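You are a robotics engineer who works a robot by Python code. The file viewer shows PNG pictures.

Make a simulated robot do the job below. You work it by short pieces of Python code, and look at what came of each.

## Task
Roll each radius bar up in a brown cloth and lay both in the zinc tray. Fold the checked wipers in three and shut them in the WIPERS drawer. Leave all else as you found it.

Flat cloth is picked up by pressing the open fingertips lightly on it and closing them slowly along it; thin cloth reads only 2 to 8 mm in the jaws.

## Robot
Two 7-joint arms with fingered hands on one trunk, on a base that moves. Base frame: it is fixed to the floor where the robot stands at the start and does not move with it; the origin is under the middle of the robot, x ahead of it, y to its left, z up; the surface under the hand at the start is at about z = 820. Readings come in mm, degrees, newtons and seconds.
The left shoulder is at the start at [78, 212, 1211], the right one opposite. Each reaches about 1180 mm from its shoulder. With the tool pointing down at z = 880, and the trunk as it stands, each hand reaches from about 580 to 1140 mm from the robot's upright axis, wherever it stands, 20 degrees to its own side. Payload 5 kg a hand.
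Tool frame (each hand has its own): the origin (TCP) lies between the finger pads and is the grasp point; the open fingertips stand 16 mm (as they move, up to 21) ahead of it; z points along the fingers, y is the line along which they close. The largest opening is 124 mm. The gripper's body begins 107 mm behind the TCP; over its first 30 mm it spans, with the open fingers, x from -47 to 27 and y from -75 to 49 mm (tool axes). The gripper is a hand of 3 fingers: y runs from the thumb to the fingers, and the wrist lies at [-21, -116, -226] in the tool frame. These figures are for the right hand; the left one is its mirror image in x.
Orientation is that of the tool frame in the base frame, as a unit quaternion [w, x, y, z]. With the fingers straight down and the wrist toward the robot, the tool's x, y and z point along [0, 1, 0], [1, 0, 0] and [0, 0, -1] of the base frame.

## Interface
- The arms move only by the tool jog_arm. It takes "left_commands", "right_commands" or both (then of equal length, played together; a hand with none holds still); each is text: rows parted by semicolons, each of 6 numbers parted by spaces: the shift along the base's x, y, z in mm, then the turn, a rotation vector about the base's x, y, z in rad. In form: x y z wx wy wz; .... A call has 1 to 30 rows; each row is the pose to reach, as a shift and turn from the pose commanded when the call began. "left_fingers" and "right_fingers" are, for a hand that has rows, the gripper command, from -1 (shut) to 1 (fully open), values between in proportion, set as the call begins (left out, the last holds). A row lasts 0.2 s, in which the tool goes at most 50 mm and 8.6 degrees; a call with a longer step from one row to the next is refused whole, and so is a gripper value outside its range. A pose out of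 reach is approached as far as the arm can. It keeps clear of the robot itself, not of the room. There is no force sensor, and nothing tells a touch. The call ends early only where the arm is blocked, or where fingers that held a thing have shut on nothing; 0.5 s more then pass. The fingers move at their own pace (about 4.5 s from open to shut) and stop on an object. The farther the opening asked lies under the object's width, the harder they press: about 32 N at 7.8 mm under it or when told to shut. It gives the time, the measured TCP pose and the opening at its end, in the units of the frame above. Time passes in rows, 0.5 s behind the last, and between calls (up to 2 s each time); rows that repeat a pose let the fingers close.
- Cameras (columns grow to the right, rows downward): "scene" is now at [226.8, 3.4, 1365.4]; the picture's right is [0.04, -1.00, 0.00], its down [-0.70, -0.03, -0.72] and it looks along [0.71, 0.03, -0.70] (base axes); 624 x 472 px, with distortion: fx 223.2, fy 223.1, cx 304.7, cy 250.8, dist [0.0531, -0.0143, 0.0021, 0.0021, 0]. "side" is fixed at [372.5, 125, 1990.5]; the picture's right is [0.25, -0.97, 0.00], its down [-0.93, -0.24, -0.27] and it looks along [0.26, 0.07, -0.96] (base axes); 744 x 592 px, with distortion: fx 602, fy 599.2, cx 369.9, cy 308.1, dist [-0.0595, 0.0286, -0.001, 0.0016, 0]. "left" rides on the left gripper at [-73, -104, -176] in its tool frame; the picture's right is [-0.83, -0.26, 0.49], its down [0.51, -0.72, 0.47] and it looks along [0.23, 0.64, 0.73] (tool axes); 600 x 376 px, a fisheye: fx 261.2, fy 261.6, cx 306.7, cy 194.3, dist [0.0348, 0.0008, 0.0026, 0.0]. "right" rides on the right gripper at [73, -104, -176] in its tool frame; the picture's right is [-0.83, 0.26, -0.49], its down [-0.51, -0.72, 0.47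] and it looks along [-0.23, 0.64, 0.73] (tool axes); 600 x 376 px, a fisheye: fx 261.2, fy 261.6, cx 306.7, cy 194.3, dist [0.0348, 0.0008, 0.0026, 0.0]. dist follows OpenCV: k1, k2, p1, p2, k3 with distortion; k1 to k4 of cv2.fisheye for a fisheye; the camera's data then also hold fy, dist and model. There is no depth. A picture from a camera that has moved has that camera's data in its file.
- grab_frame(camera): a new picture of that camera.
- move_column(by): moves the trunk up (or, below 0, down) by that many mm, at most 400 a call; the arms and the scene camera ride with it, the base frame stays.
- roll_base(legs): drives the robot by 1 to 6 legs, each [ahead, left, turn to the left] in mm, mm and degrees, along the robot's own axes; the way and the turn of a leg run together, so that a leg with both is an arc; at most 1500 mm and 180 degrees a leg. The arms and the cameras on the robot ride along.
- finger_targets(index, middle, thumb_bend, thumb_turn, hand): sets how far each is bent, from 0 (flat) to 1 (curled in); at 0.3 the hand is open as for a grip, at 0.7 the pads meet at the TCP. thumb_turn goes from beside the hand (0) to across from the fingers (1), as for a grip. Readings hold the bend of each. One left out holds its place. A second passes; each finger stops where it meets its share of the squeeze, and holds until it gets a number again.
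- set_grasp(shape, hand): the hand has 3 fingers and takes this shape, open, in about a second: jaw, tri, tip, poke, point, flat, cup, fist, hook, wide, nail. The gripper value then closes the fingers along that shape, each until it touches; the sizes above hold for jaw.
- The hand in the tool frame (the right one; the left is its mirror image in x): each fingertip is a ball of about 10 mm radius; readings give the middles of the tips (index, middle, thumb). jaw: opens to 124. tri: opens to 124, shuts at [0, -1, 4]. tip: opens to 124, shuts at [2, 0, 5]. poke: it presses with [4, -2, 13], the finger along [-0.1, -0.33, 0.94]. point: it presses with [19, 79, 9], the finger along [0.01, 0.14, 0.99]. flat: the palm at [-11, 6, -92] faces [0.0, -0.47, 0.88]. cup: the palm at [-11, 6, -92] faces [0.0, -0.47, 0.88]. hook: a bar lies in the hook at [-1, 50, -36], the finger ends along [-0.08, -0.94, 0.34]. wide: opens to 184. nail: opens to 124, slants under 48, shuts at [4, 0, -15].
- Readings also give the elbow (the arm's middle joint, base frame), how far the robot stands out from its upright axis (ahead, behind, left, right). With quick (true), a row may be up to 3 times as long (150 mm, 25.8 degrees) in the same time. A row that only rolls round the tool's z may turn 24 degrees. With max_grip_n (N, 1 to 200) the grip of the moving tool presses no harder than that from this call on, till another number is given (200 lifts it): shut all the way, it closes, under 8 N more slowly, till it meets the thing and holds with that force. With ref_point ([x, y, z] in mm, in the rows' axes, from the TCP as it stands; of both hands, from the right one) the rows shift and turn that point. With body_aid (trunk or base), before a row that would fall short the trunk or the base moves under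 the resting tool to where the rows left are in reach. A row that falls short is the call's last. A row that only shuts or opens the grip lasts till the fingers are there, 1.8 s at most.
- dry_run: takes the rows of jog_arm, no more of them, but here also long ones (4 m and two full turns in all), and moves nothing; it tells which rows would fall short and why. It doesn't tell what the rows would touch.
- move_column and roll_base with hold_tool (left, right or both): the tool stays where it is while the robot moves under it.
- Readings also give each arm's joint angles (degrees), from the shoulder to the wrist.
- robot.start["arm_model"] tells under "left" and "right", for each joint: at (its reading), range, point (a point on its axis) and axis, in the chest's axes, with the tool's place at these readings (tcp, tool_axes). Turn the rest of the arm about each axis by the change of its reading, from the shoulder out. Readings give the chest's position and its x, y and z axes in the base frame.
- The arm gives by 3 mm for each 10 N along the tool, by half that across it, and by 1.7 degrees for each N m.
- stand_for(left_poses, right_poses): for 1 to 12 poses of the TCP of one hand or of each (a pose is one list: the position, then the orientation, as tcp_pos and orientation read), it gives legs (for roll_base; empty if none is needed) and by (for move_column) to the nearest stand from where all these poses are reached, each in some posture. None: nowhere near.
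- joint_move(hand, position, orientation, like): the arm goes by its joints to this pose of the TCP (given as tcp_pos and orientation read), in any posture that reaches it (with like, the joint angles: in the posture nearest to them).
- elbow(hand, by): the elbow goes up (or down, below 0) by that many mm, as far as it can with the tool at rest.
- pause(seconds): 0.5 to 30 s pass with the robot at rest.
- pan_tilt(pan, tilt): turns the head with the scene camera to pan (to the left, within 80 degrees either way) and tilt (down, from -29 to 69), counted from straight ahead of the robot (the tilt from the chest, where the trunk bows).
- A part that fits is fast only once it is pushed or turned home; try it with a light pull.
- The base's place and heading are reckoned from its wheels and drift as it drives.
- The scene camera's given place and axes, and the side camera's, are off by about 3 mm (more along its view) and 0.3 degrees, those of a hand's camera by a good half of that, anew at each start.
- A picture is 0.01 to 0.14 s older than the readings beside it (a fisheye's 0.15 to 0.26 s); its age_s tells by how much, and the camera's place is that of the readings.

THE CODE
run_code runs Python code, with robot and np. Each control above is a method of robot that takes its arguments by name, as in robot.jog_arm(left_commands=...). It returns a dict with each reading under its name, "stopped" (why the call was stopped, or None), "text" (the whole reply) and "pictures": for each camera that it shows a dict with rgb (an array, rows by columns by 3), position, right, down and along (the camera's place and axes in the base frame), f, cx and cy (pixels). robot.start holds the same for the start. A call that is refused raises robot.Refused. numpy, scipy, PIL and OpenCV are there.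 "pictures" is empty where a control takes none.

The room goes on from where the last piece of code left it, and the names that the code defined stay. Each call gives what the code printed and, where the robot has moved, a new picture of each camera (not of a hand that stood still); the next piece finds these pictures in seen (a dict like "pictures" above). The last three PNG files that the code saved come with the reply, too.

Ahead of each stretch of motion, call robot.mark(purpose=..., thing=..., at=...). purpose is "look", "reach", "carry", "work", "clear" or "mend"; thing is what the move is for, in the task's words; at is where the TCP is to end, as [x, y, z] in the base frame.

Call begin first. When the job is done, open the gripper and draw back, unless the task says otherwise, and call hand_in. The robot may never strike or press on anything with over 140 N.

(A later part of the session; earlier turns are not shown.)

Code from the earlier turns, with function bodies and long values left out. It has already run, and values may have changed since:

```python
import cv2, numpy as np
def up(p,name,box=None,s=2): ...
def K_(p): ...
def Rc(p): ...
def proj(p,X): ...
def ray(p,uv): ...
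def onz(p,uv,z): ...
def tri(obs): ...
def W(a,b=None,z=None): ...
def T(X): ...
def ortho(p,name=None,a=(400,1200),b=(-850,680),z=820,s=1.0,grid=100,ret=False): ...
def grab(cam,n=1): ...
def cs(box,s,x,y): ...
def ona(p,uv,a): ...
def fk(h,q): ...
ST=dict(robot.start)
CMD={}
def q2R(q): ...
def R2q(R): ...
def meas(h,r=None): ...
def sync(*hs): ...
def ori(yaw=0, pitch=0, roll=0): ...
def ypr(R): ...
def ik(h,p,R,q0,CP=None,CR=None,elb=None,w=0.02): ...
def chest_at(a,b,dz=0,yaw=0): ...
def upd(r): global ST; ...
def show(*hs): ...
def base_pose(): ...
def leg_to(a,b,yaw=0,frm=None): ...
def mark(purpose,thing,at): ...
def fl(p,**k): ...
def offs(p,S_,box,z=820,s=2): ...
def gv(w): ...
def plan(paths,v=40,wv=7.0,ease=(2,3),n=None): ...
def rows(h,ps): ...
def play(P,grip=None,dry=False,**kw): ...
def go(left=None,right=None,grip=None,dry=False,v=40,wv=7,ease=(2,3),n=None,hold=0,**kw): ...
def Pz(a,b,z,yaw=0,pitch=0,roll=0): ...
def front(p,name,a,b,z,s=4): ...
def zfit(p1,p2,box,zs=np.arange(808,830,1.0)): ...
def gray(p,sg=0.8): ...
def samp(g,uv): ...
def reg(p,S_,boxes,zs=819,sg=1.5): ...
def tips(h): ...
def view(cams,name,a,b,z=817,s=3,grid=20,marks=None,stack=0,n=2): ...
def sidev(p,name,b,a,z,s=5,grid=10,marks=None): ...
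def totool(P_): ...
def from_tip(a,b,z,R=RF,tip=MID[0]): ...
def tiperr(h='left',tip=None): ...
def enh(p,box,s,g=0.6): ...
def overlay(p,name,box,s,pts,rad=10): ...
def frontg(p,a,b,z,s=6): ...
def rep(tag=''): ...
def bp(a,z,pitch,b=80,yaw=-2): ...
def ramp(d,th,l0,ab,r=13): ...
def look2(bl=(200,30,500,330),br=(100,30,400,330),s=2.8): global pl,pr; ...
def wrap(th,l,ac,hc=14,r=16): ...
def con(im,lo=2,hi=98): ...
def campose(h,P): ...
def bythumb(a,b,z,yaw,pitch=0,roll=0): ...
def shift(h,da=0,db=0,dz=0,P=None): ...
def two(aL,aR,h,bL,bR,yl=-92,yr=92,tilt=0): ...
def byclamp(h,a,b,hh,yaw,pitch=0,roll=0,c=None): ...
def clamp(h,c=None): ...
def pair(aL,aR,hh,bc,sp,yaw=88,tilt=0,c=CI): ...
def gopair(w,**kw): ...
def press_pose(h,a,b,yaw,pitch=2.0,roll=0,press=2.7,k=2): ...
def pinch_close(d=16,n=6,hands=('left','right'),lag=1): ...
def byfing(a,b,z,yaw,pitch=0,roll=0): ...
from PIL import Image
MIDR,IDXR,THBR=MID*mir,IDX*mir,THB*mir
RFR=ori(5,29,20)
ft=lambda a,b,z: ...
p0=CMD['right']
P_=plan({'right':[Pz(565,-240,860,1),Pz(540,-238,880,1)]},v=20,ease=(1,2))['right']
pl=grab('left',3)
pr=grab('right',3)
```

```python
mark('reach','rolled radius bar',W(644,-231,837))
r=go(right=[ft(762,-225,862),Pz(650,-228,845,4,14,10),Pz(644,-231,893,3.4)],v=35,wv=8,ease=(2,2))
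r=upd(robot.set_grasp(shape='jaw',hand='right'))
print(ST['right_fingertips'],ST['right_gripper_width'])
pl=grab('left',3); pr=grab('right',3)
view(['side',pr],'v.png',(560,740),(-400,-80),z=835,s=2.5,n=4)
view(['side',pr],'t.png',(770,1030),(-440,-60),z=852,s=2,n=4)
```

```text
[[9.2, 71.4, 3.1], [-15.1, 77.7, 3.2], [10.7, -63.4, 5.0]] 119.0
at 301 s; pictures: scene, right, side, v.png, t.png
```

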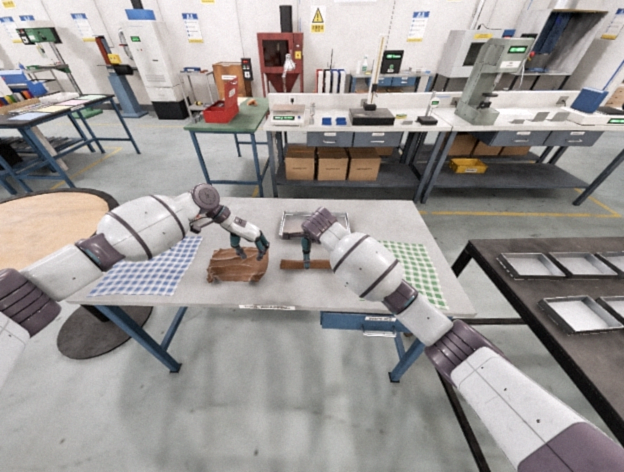

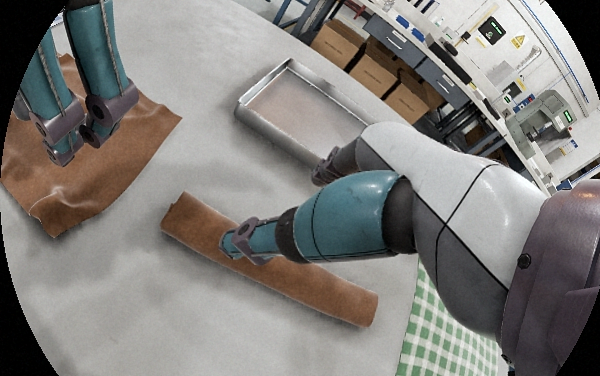

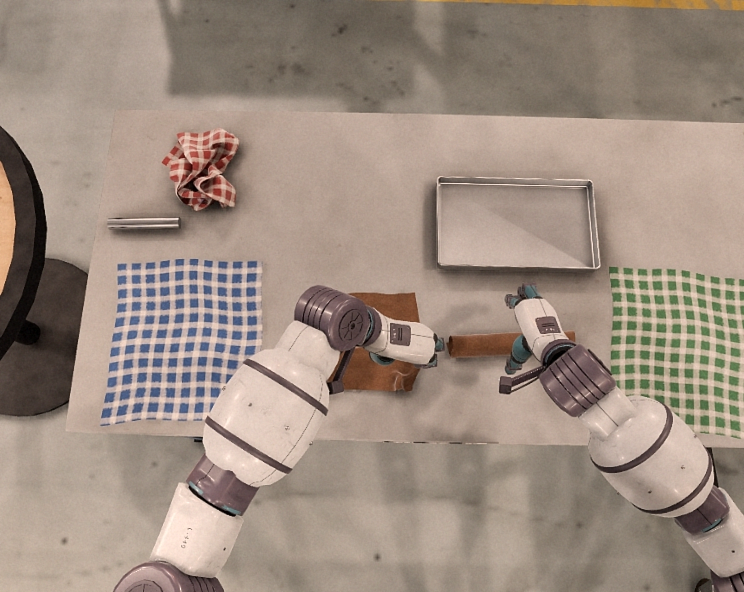

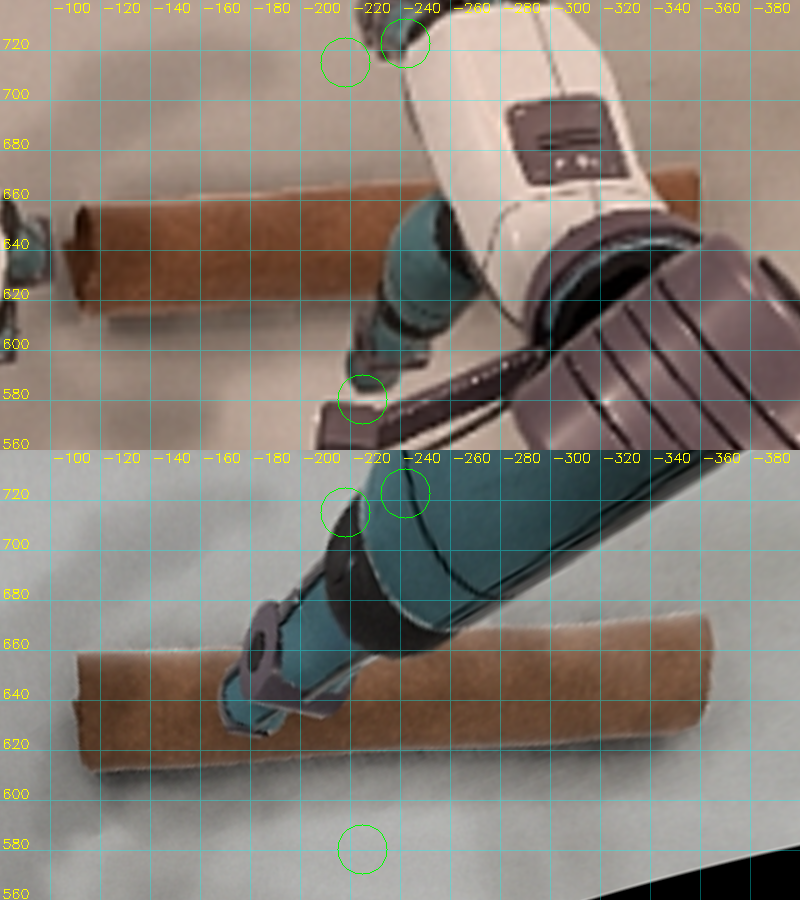

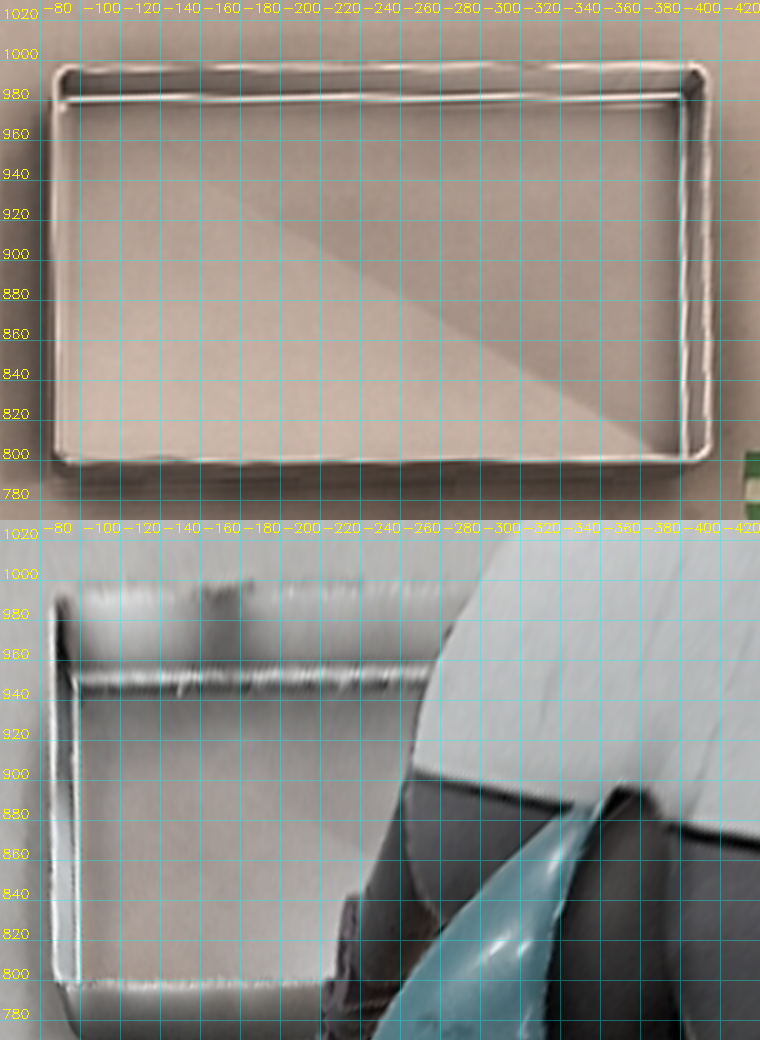

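```python
r=go(right=[Pz(643.5,-230,838,3.4)],grip={'right':58},n=10,ease=(2,3))
show('right'); print(T(tips('right')))
mark('work','grip rolled radius bar',W(643.5,-230,838))
r=play({'right':[CMD['right']]*4},{'right':8})
show('right'); print(T(tips('right')))
pl=grab('left',3); pr=grab('right',3)
Image.fromarray(np.concatenate([enh(pl,(200,30,480,290),3,.8),enh(pr,(130,60,430,320),3,.8)],1)).save('h.png')
go(right=[Pz(646,-230,865,3),Pz(740,-240,905,0),Pz(860,-249,905,-2),Pz(885,-249,885,-2),Pz(880,-249,862,-2),Pz(856,-249,844,-2)],dry=True)
```

```text
right T [ 643.2 -230.4  838.2] ypr [3.4 0.2 0.1] err [-0.3 -0.4  0.2] w 58.2 bend [0.51, 0.51, 0.52, 1.0] q [ 54.  16. -49.  87.  14. -75.  44.] elb [ 212. -561.  994.]
[[ 681.2 -220.   833.4]
 [ 683.2 -244.   833.1]
 [ 602.8 -232.8  834. ]]
right T [ 643.8 -230.4  841.3] ypr [3.4 0.3 0.1] err [ 0.3 -0.4  3.3] w 14.1 bend [0.64, 0.64, 0.63, 1.0] q [ 54.  16. -49.  88.  14. -75.  44.] elb [ 212. -561.  995.]
[[ 661.3 -220.1  837.4]
 [ 663.1 -244.5  835.2]
 [ 618.5 -232.3  835.6]]
DRY 12 every row is in reach
right fingertips at the last pose, as now bent (base frame): [[906.0, -37.0, 839.0], [911.0, -63.0, 838.0], [866.0, -55.0, 839.0]]
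at 306 s; pictures: scene, right, side, h.png
```

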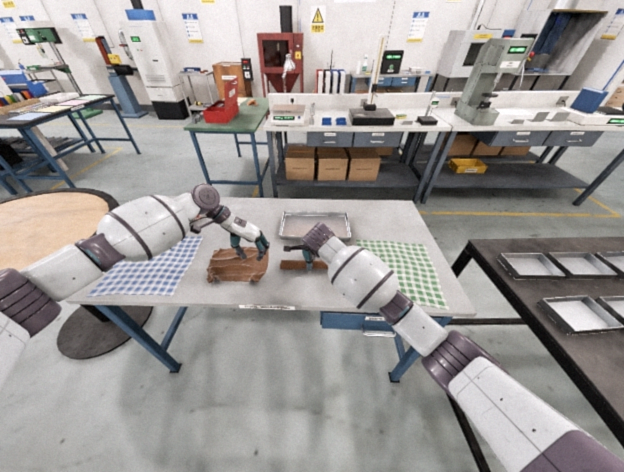

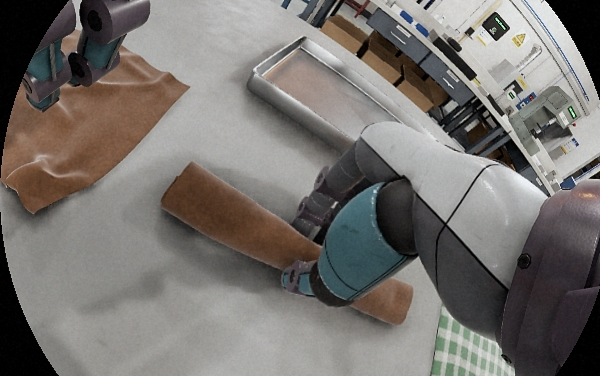

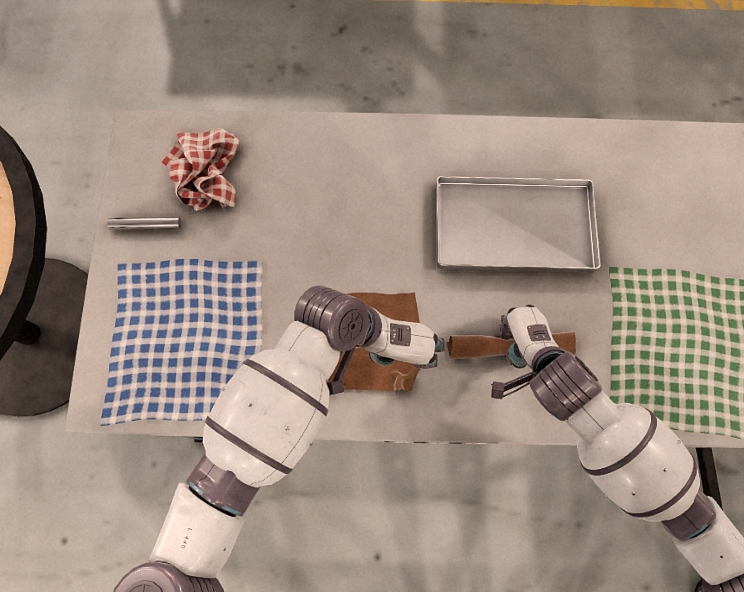

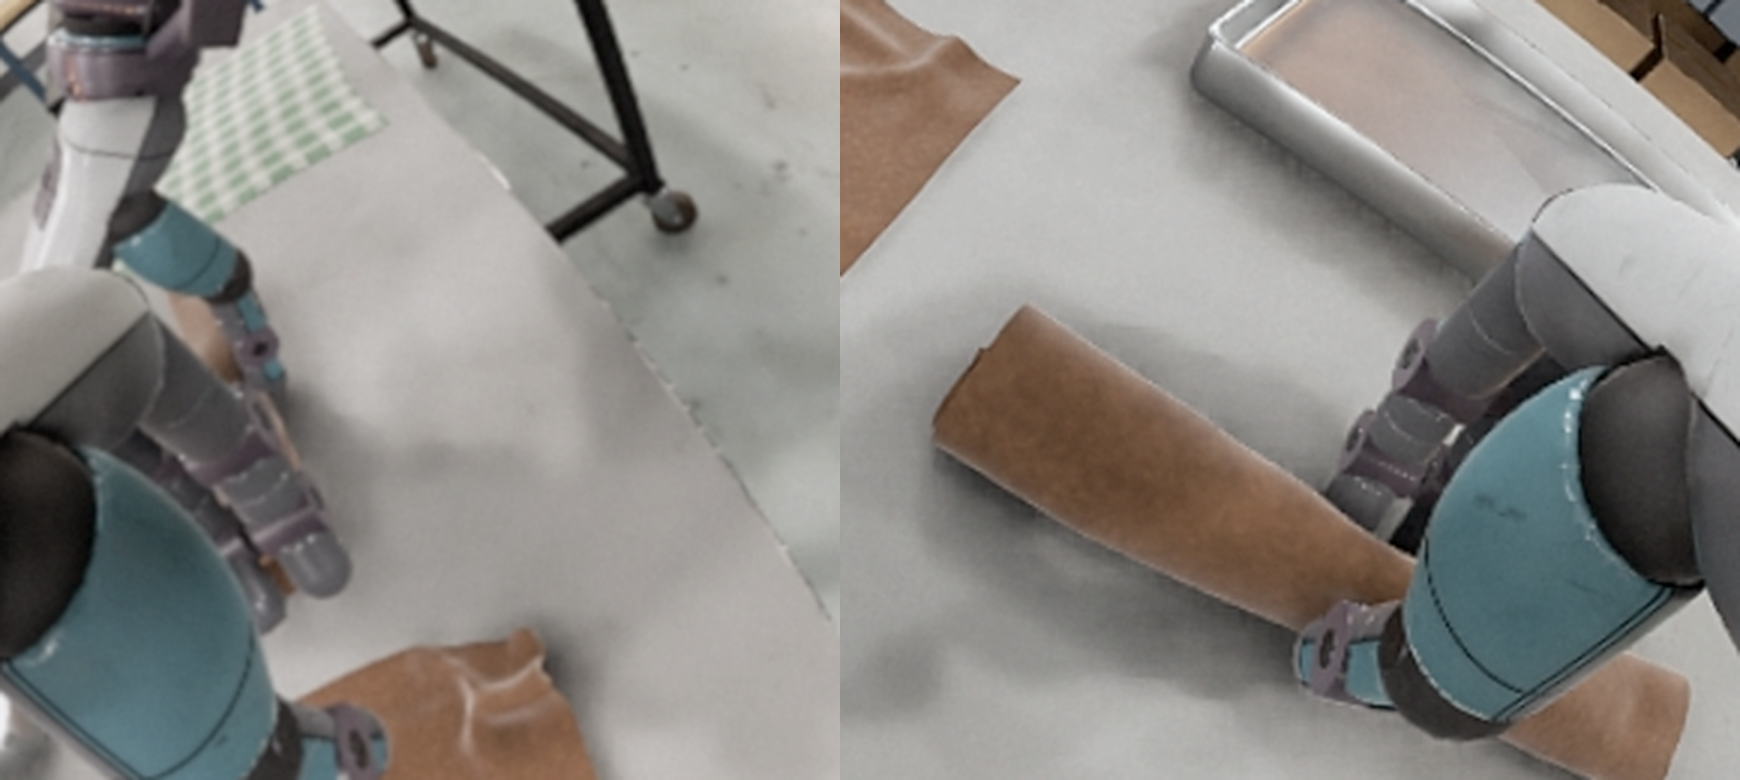

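```python
mark('carry','rolled radius bar',W(856,-249,844))
r=go(right=[Pz(645,-230,860,3.4),Pz(670,-233,893,2.5)],v=14,ease=(3,1))
show('right'); print(T(tips('right')))
pl=grab('left',3); pr=grab('right',3); pc=grab('scene',5)
Image.fromarray(np.concatenate([enh(pc,(255,205,375,309),7.5,.8),enh(pr,(130,60,430,320),3,.8)],1)).save('h.png')
view(['side'],'v.png',(560,780),(-400,-80),z=888,s=2.5,n=4)
```

```text
right T [ 670.2 -233.7  893.7] ypr [2.3 0.2 0.1] err [ 0.2 -0.7  0.7] w 8.3 bend [0.68, 0.68, 0.67, 1.0] q [ 59.  15. -47.  87.  16. -79.  43.] elb [ 240. -555. 1018.]
[[ 683.  -225.8  889.2]
 [ 683.9 -247.7  888.7]
 [ 655.8 -236.3  890.7]]
at 308 s; pictures: scene, right, side, h.png, v.png
```

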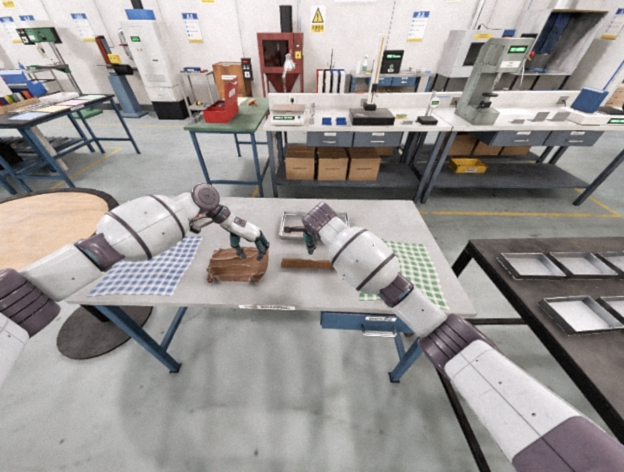

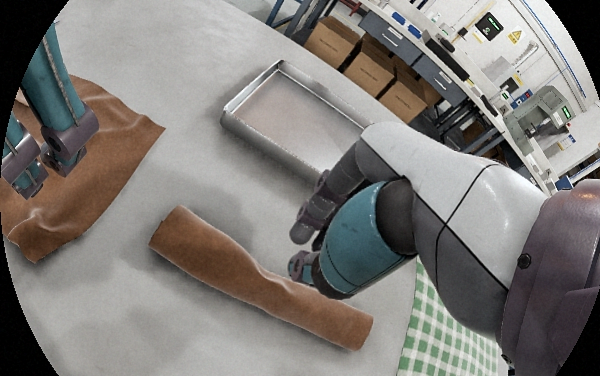

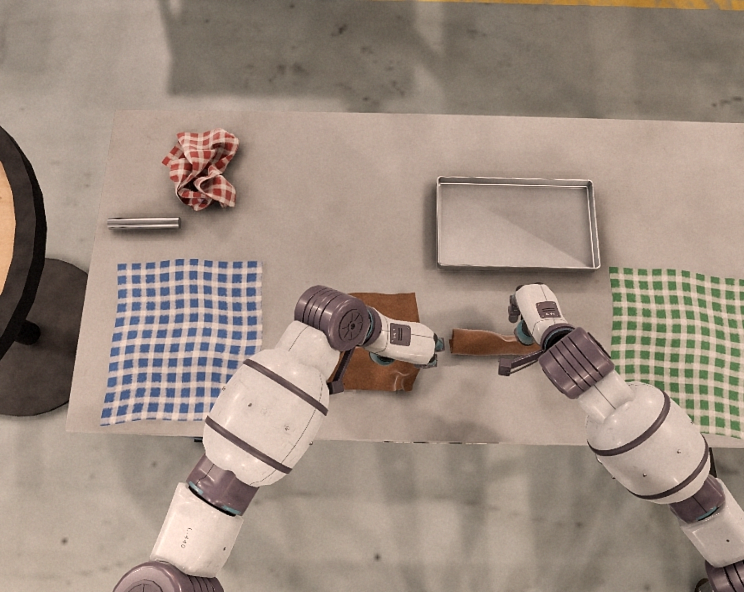

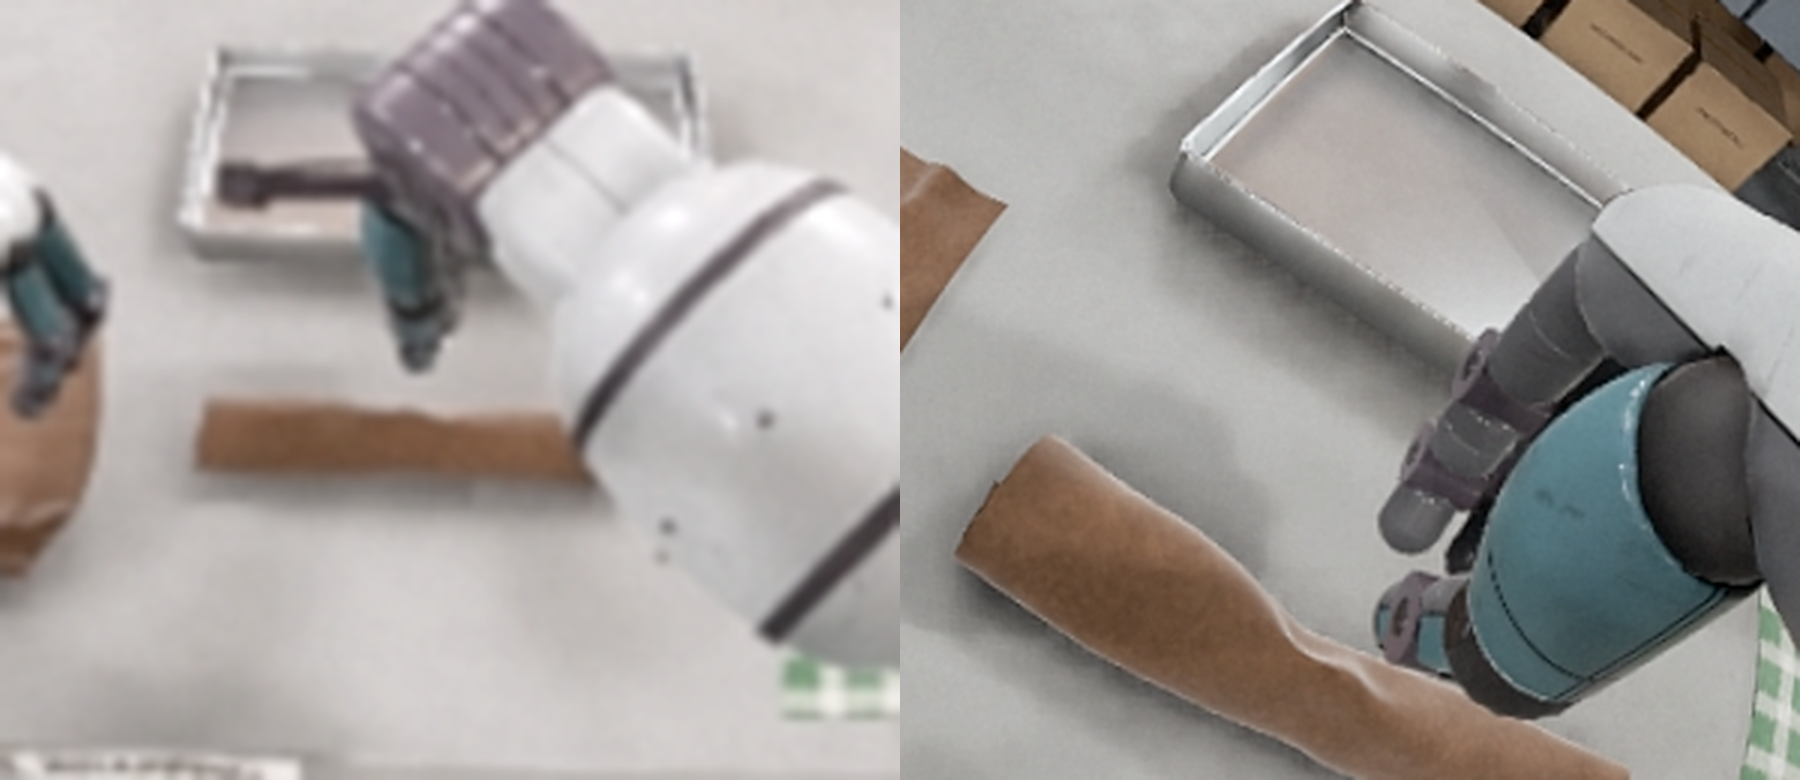

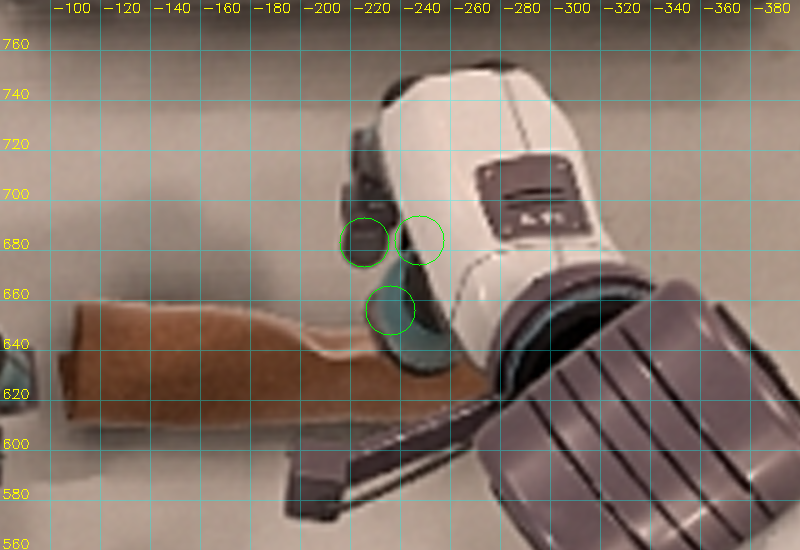

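```python
view(['side',pr],'v.png',(580,720),(-400,-80),z=835,s=2.5,n=4)
mark('mend','rolled radius bar',W(641,-231,835.5))
r=go(right=[Pz(648,-231,885,2),Pz(641.5,-231,866,2),Pz(641,-231,835.6,2)],grip={'right':54},n=10,ease=(4,3))
show('right'); print(T(tips('right')))
pr=grab('right',3); up(pr,'h.png',(150,130,430,350),3.5)
```

```text
right T [ 641.2 -231.8  836.3] ypr [ 1.8  0.3 -0. ] err [ 0.2 -0.8  0.7] w 53.1 bend [0.53, 0.53, 0.54, 1.0] q [ 54.  16. -49.  88.  13. -76.  46.] elb [ 211. -562.  993.]
[[ 677.1 -222.9  831.6]
 [ 677.3 -246.3  832.1]
 [ 603.1 -233.5  833.1]]
at 310 s; pictures: scene, right, side, v.png, h.png
```

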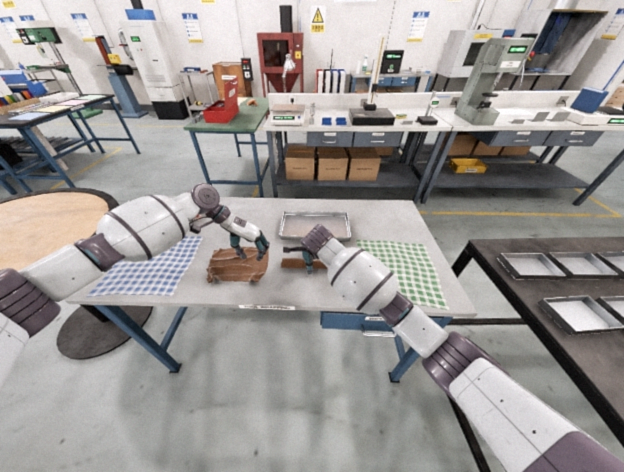

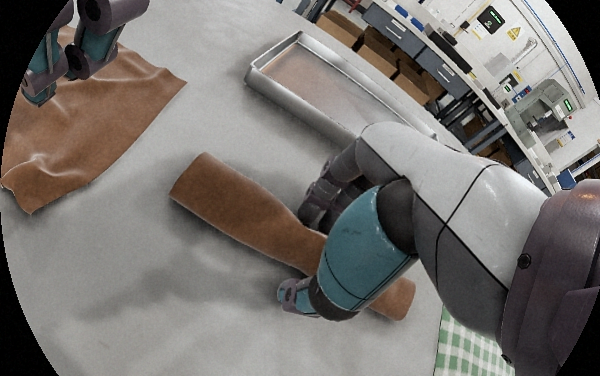

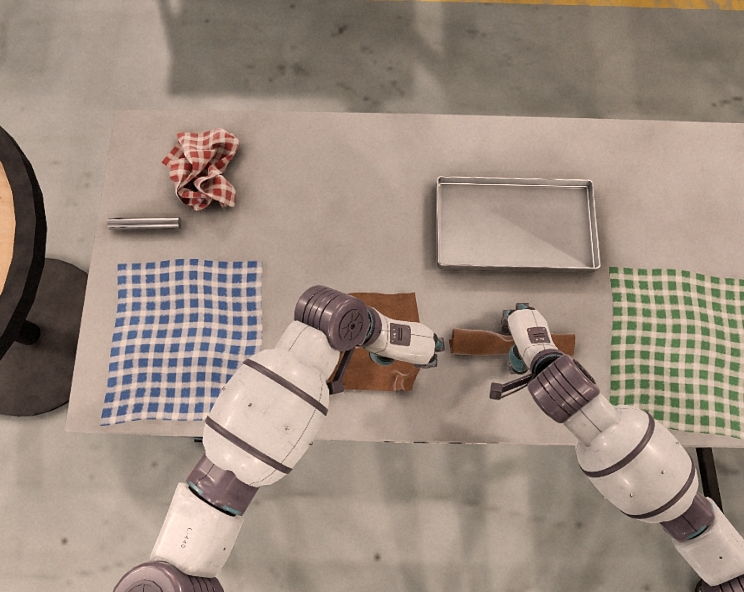

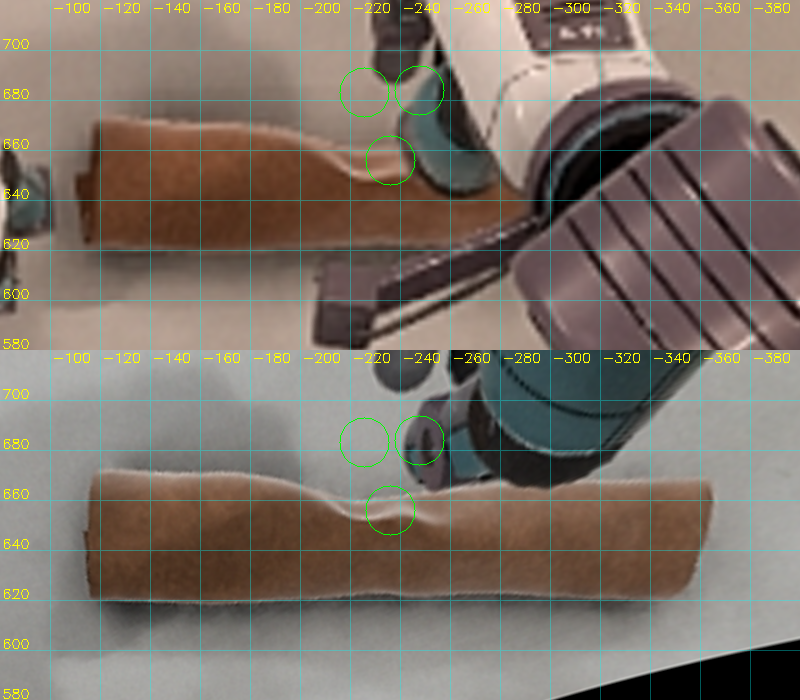

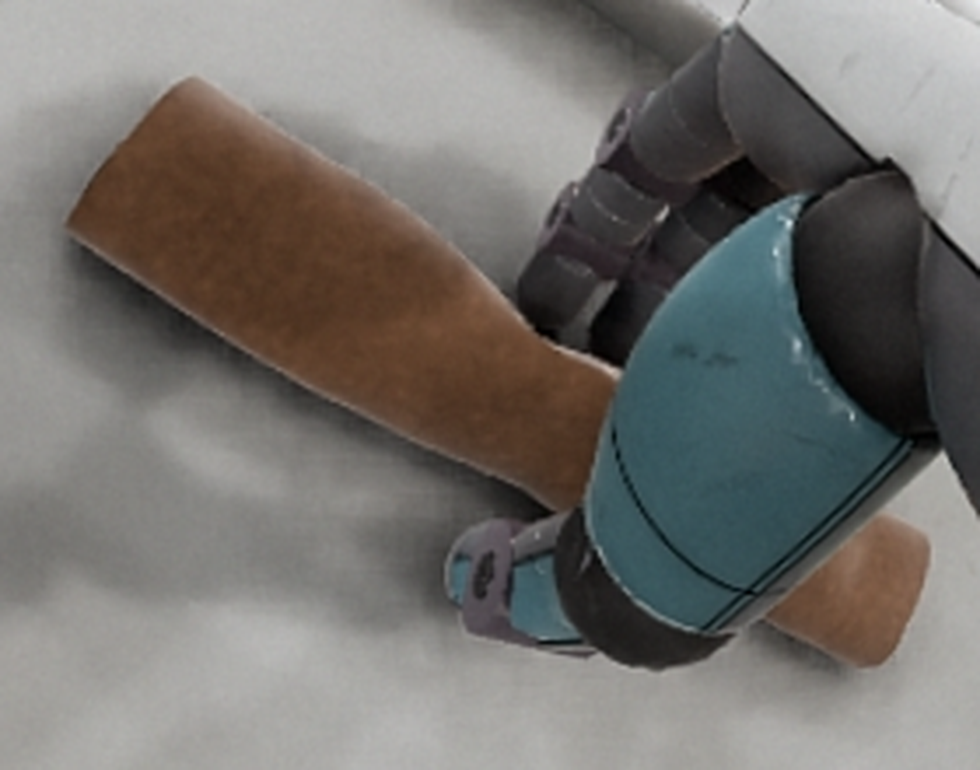

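```python
r=go(right=[Pz(641,-231,833.6,1,0.7)],n=1)
show('right'); print(T(tips('right')))
r=play({'right':[CMD['right']]*5},{'right':10})
show('right'); print(T(tips('right')))
pr=grab('right',3); up(pr,'h.png',(150,130,430,350),3.5)
```

```text
right T [ 641.1 -231.8  836.2] ypr [0.8 0.7 0.2] err [ 0.1 -0.8  2.6] w 54.7 bend [0.53, 0.53, 0.51, 1.0] q [ 54.  16. -49.  88.  12. -76.  47.] elb [ 210. -561.  991.]
[[ 678.2 -222.4  831.2]
 [ 677.  -246.8  832.2]
 [ 603.  -232.8  832.7]]
right T [ 642.1 -231.6  838.1] ypr [0.8 1.  0.2] err [ 1.1 -0.6  4.5] w 15.0 bend [0.64, 0.64, 0.62, 1.0] q [ 54.  16. -49.  88.  12. -76.  47.] elb [ 210. -561.  991.]
[[ 658.2 -223.4  832. ]
 [ 661.1 -247.   833.1]
 [ 615.8 -231.9  833.2]]
at 314 s; pictures: scene, right, side, h.png
```

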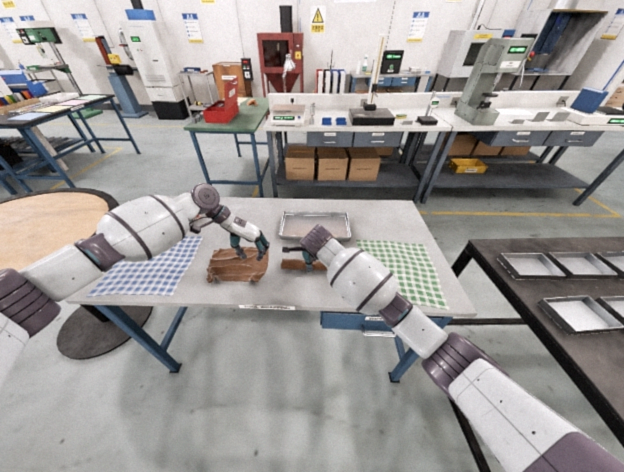

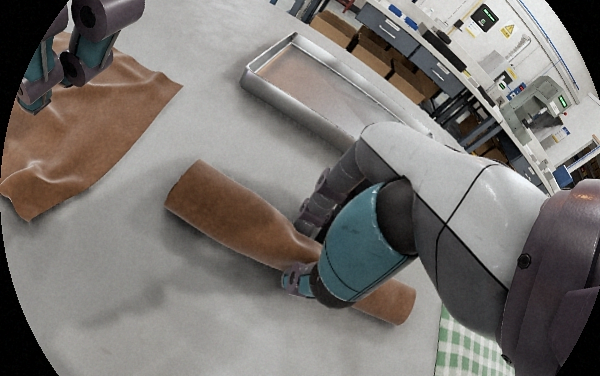

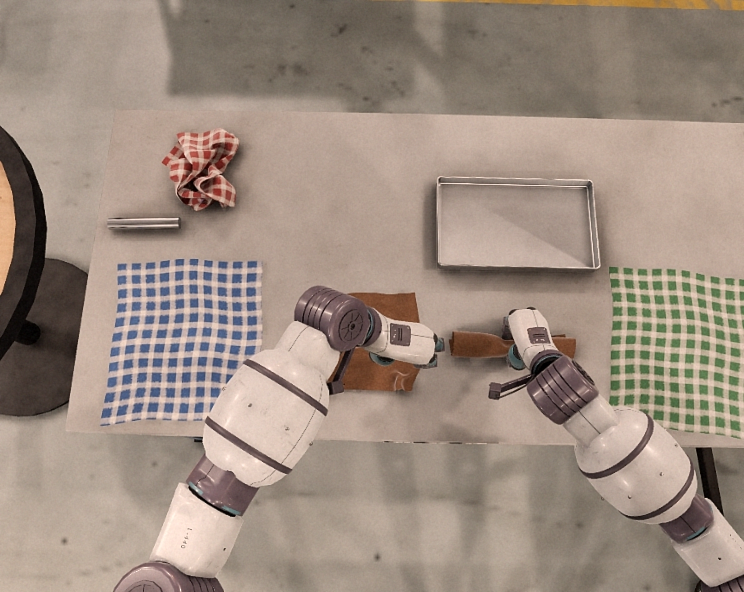

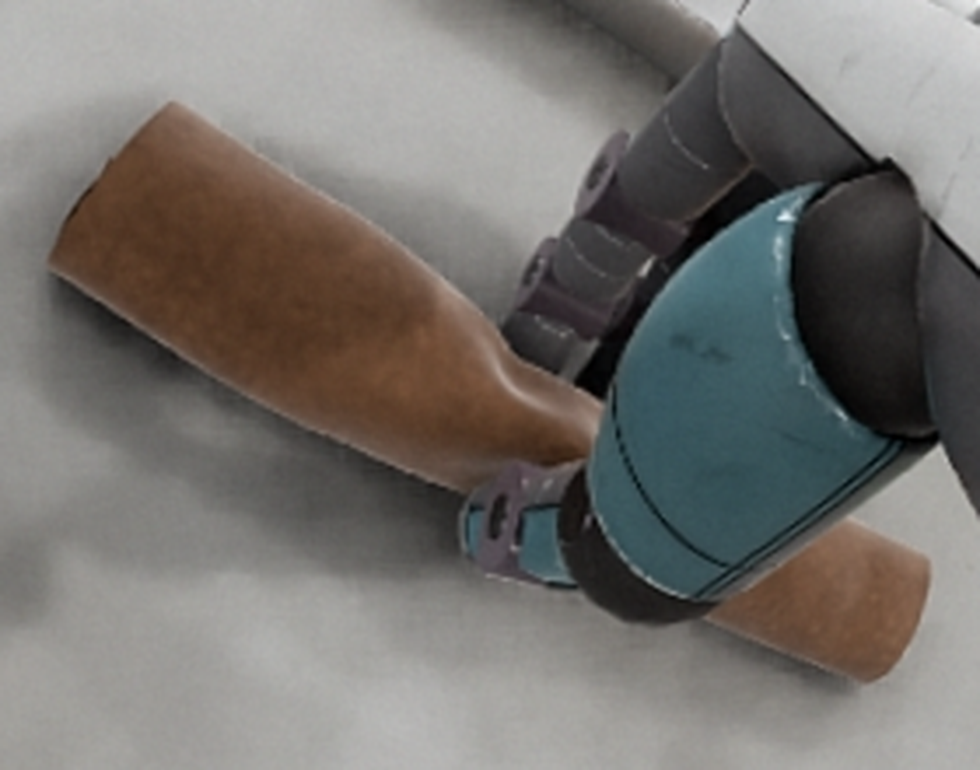

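```python
mark('carry','rolled radius bar',W(856,-249,844))
r=go(right=[Pz(641,-231,858,1,0.7)],v=7,ease=(1,1))
show('right'); print(T(tips('right')))
pr=grab('right',3); up(pr,'h.png',(150,130,430,350),3.5)
```

```text
right T [ 641.  -231.9  858. ] ypr [0.8 0.9 0.1] err [-0.  -0.9  0. ] w 6.4 bend [0.7, 0.7, 0.67, 1.0] q [ 54.  16. -48.  90.  12. -78.  46.] elb [ 214. -562.  995.]
[[ 650.6 -222.4  854. ]
 [ 652.1 -247.4  853.3]
 [ 623.8 -231.4  853.5]]
at 316 s; pictures: scene, right, side, h.png
```

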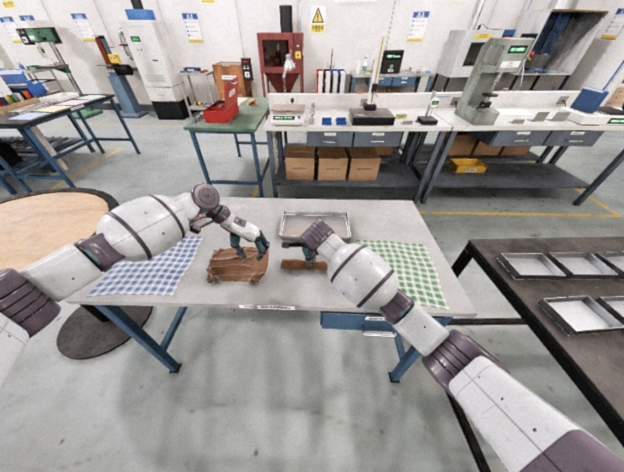

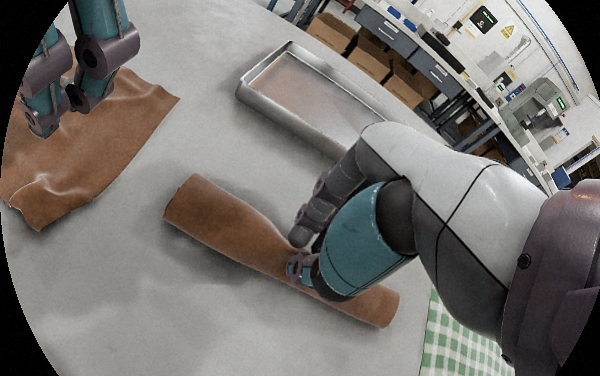

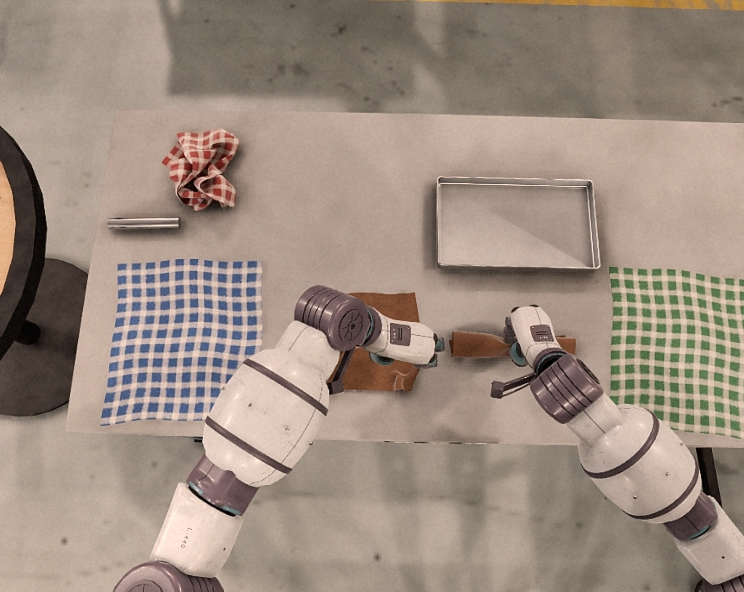

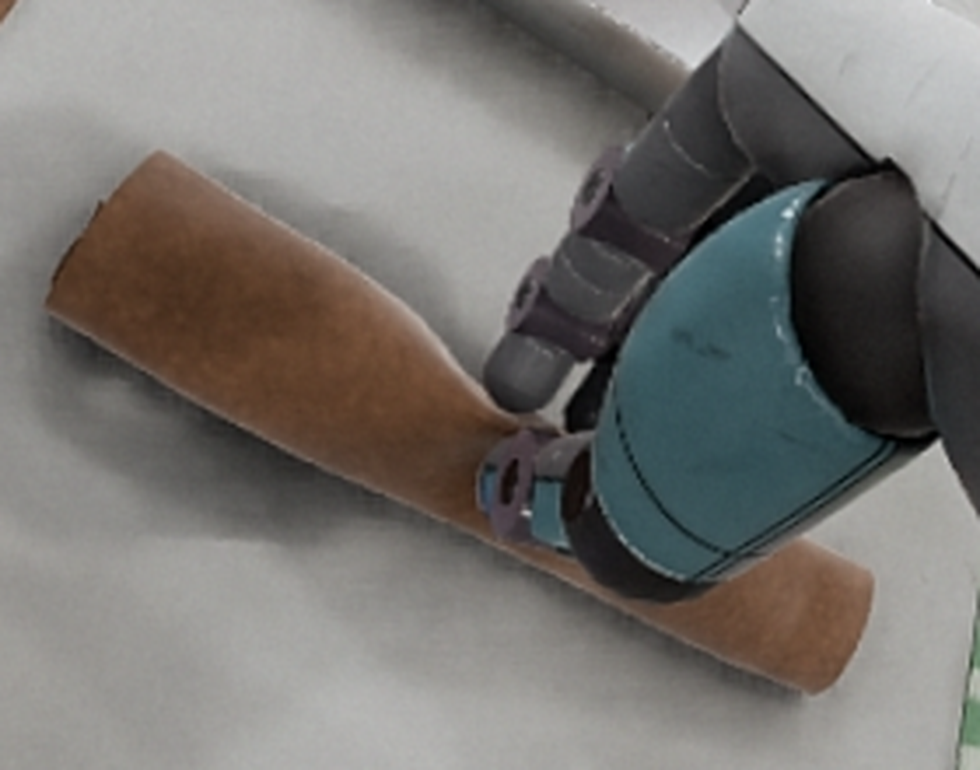

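```python
mark('mend','rolled radius bar',W(644,-336,836))
Lw=[Pz(600,-40,910,-70),Pz(630,-105,892,-30),Pz(645,-137,872,-10)]
Rw=[Pz(641,-250,878,2),Pz(643,-320,885,8),Pz(644,-336,876,10)]
go(left=Lw,right=Rw,dry=True)
p0=CMD['right']
r=go(left=Lw,right=Rw,grip={'left':62,'right':62},v=30,wv=7.5,ease=(3,2))
show(); print(T(tips('left')),T(tips('right')))
pl=grab('left',3); pr=grab('right',3)
view(['side',pl,pr],'v.png',(580,720),(-400,-80),z=835,s=2.5,n=4)
look2((150,60,500,376),(100,60,450,376),2.5)
```

```text
DRY 14 every row is in reach
left fingertips at the last pose, as now bent (base frame): [[686.0, 3.0, 867.0], [685.0, 28.0, 867.0], [631.0, 9.0, 869.0]]
right fingertips at the last pose, as now bent (base frame): [[708.0, -171.0, 872.0], [719.0, -193.0, 871.0], [688.0, -190.0, 872.0]]
left T [ 644.5 -137.6  872.7] ypr [-9.8 -0.2 -0.3] err [-0.5 -0.6  0.7] w 61.4 bend [0.5, 0.5, 0.5, 1.0] q [ 67.  36. -65.  94.  35. -64.  46.] elb [ 228.  225. 1104.]
right T [ 644.1 -337.1  875.8] ypr [9.7 0.1 0.1] err [ 0.1 -1.1 -0.2] w 58.6 bend [0.5, 0.5, 0.51, 1.0] q [ 54.  27. -44.  94.  26. -73.  33.] elb [ 194. -650. 1017.]
[[ 681.7 -153.3  867.9]
 [ 686.3 -128.7  867.6]
 [ 603.1 -129.9  870.2]] [[ 682.2 -320.9  870.9]
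 [ 686.9 -345.4  871.7]
 [ 603.2 -344.9  871.7]]
at 319 s; pictures: scene, right, left, side, v.png, h.png
```

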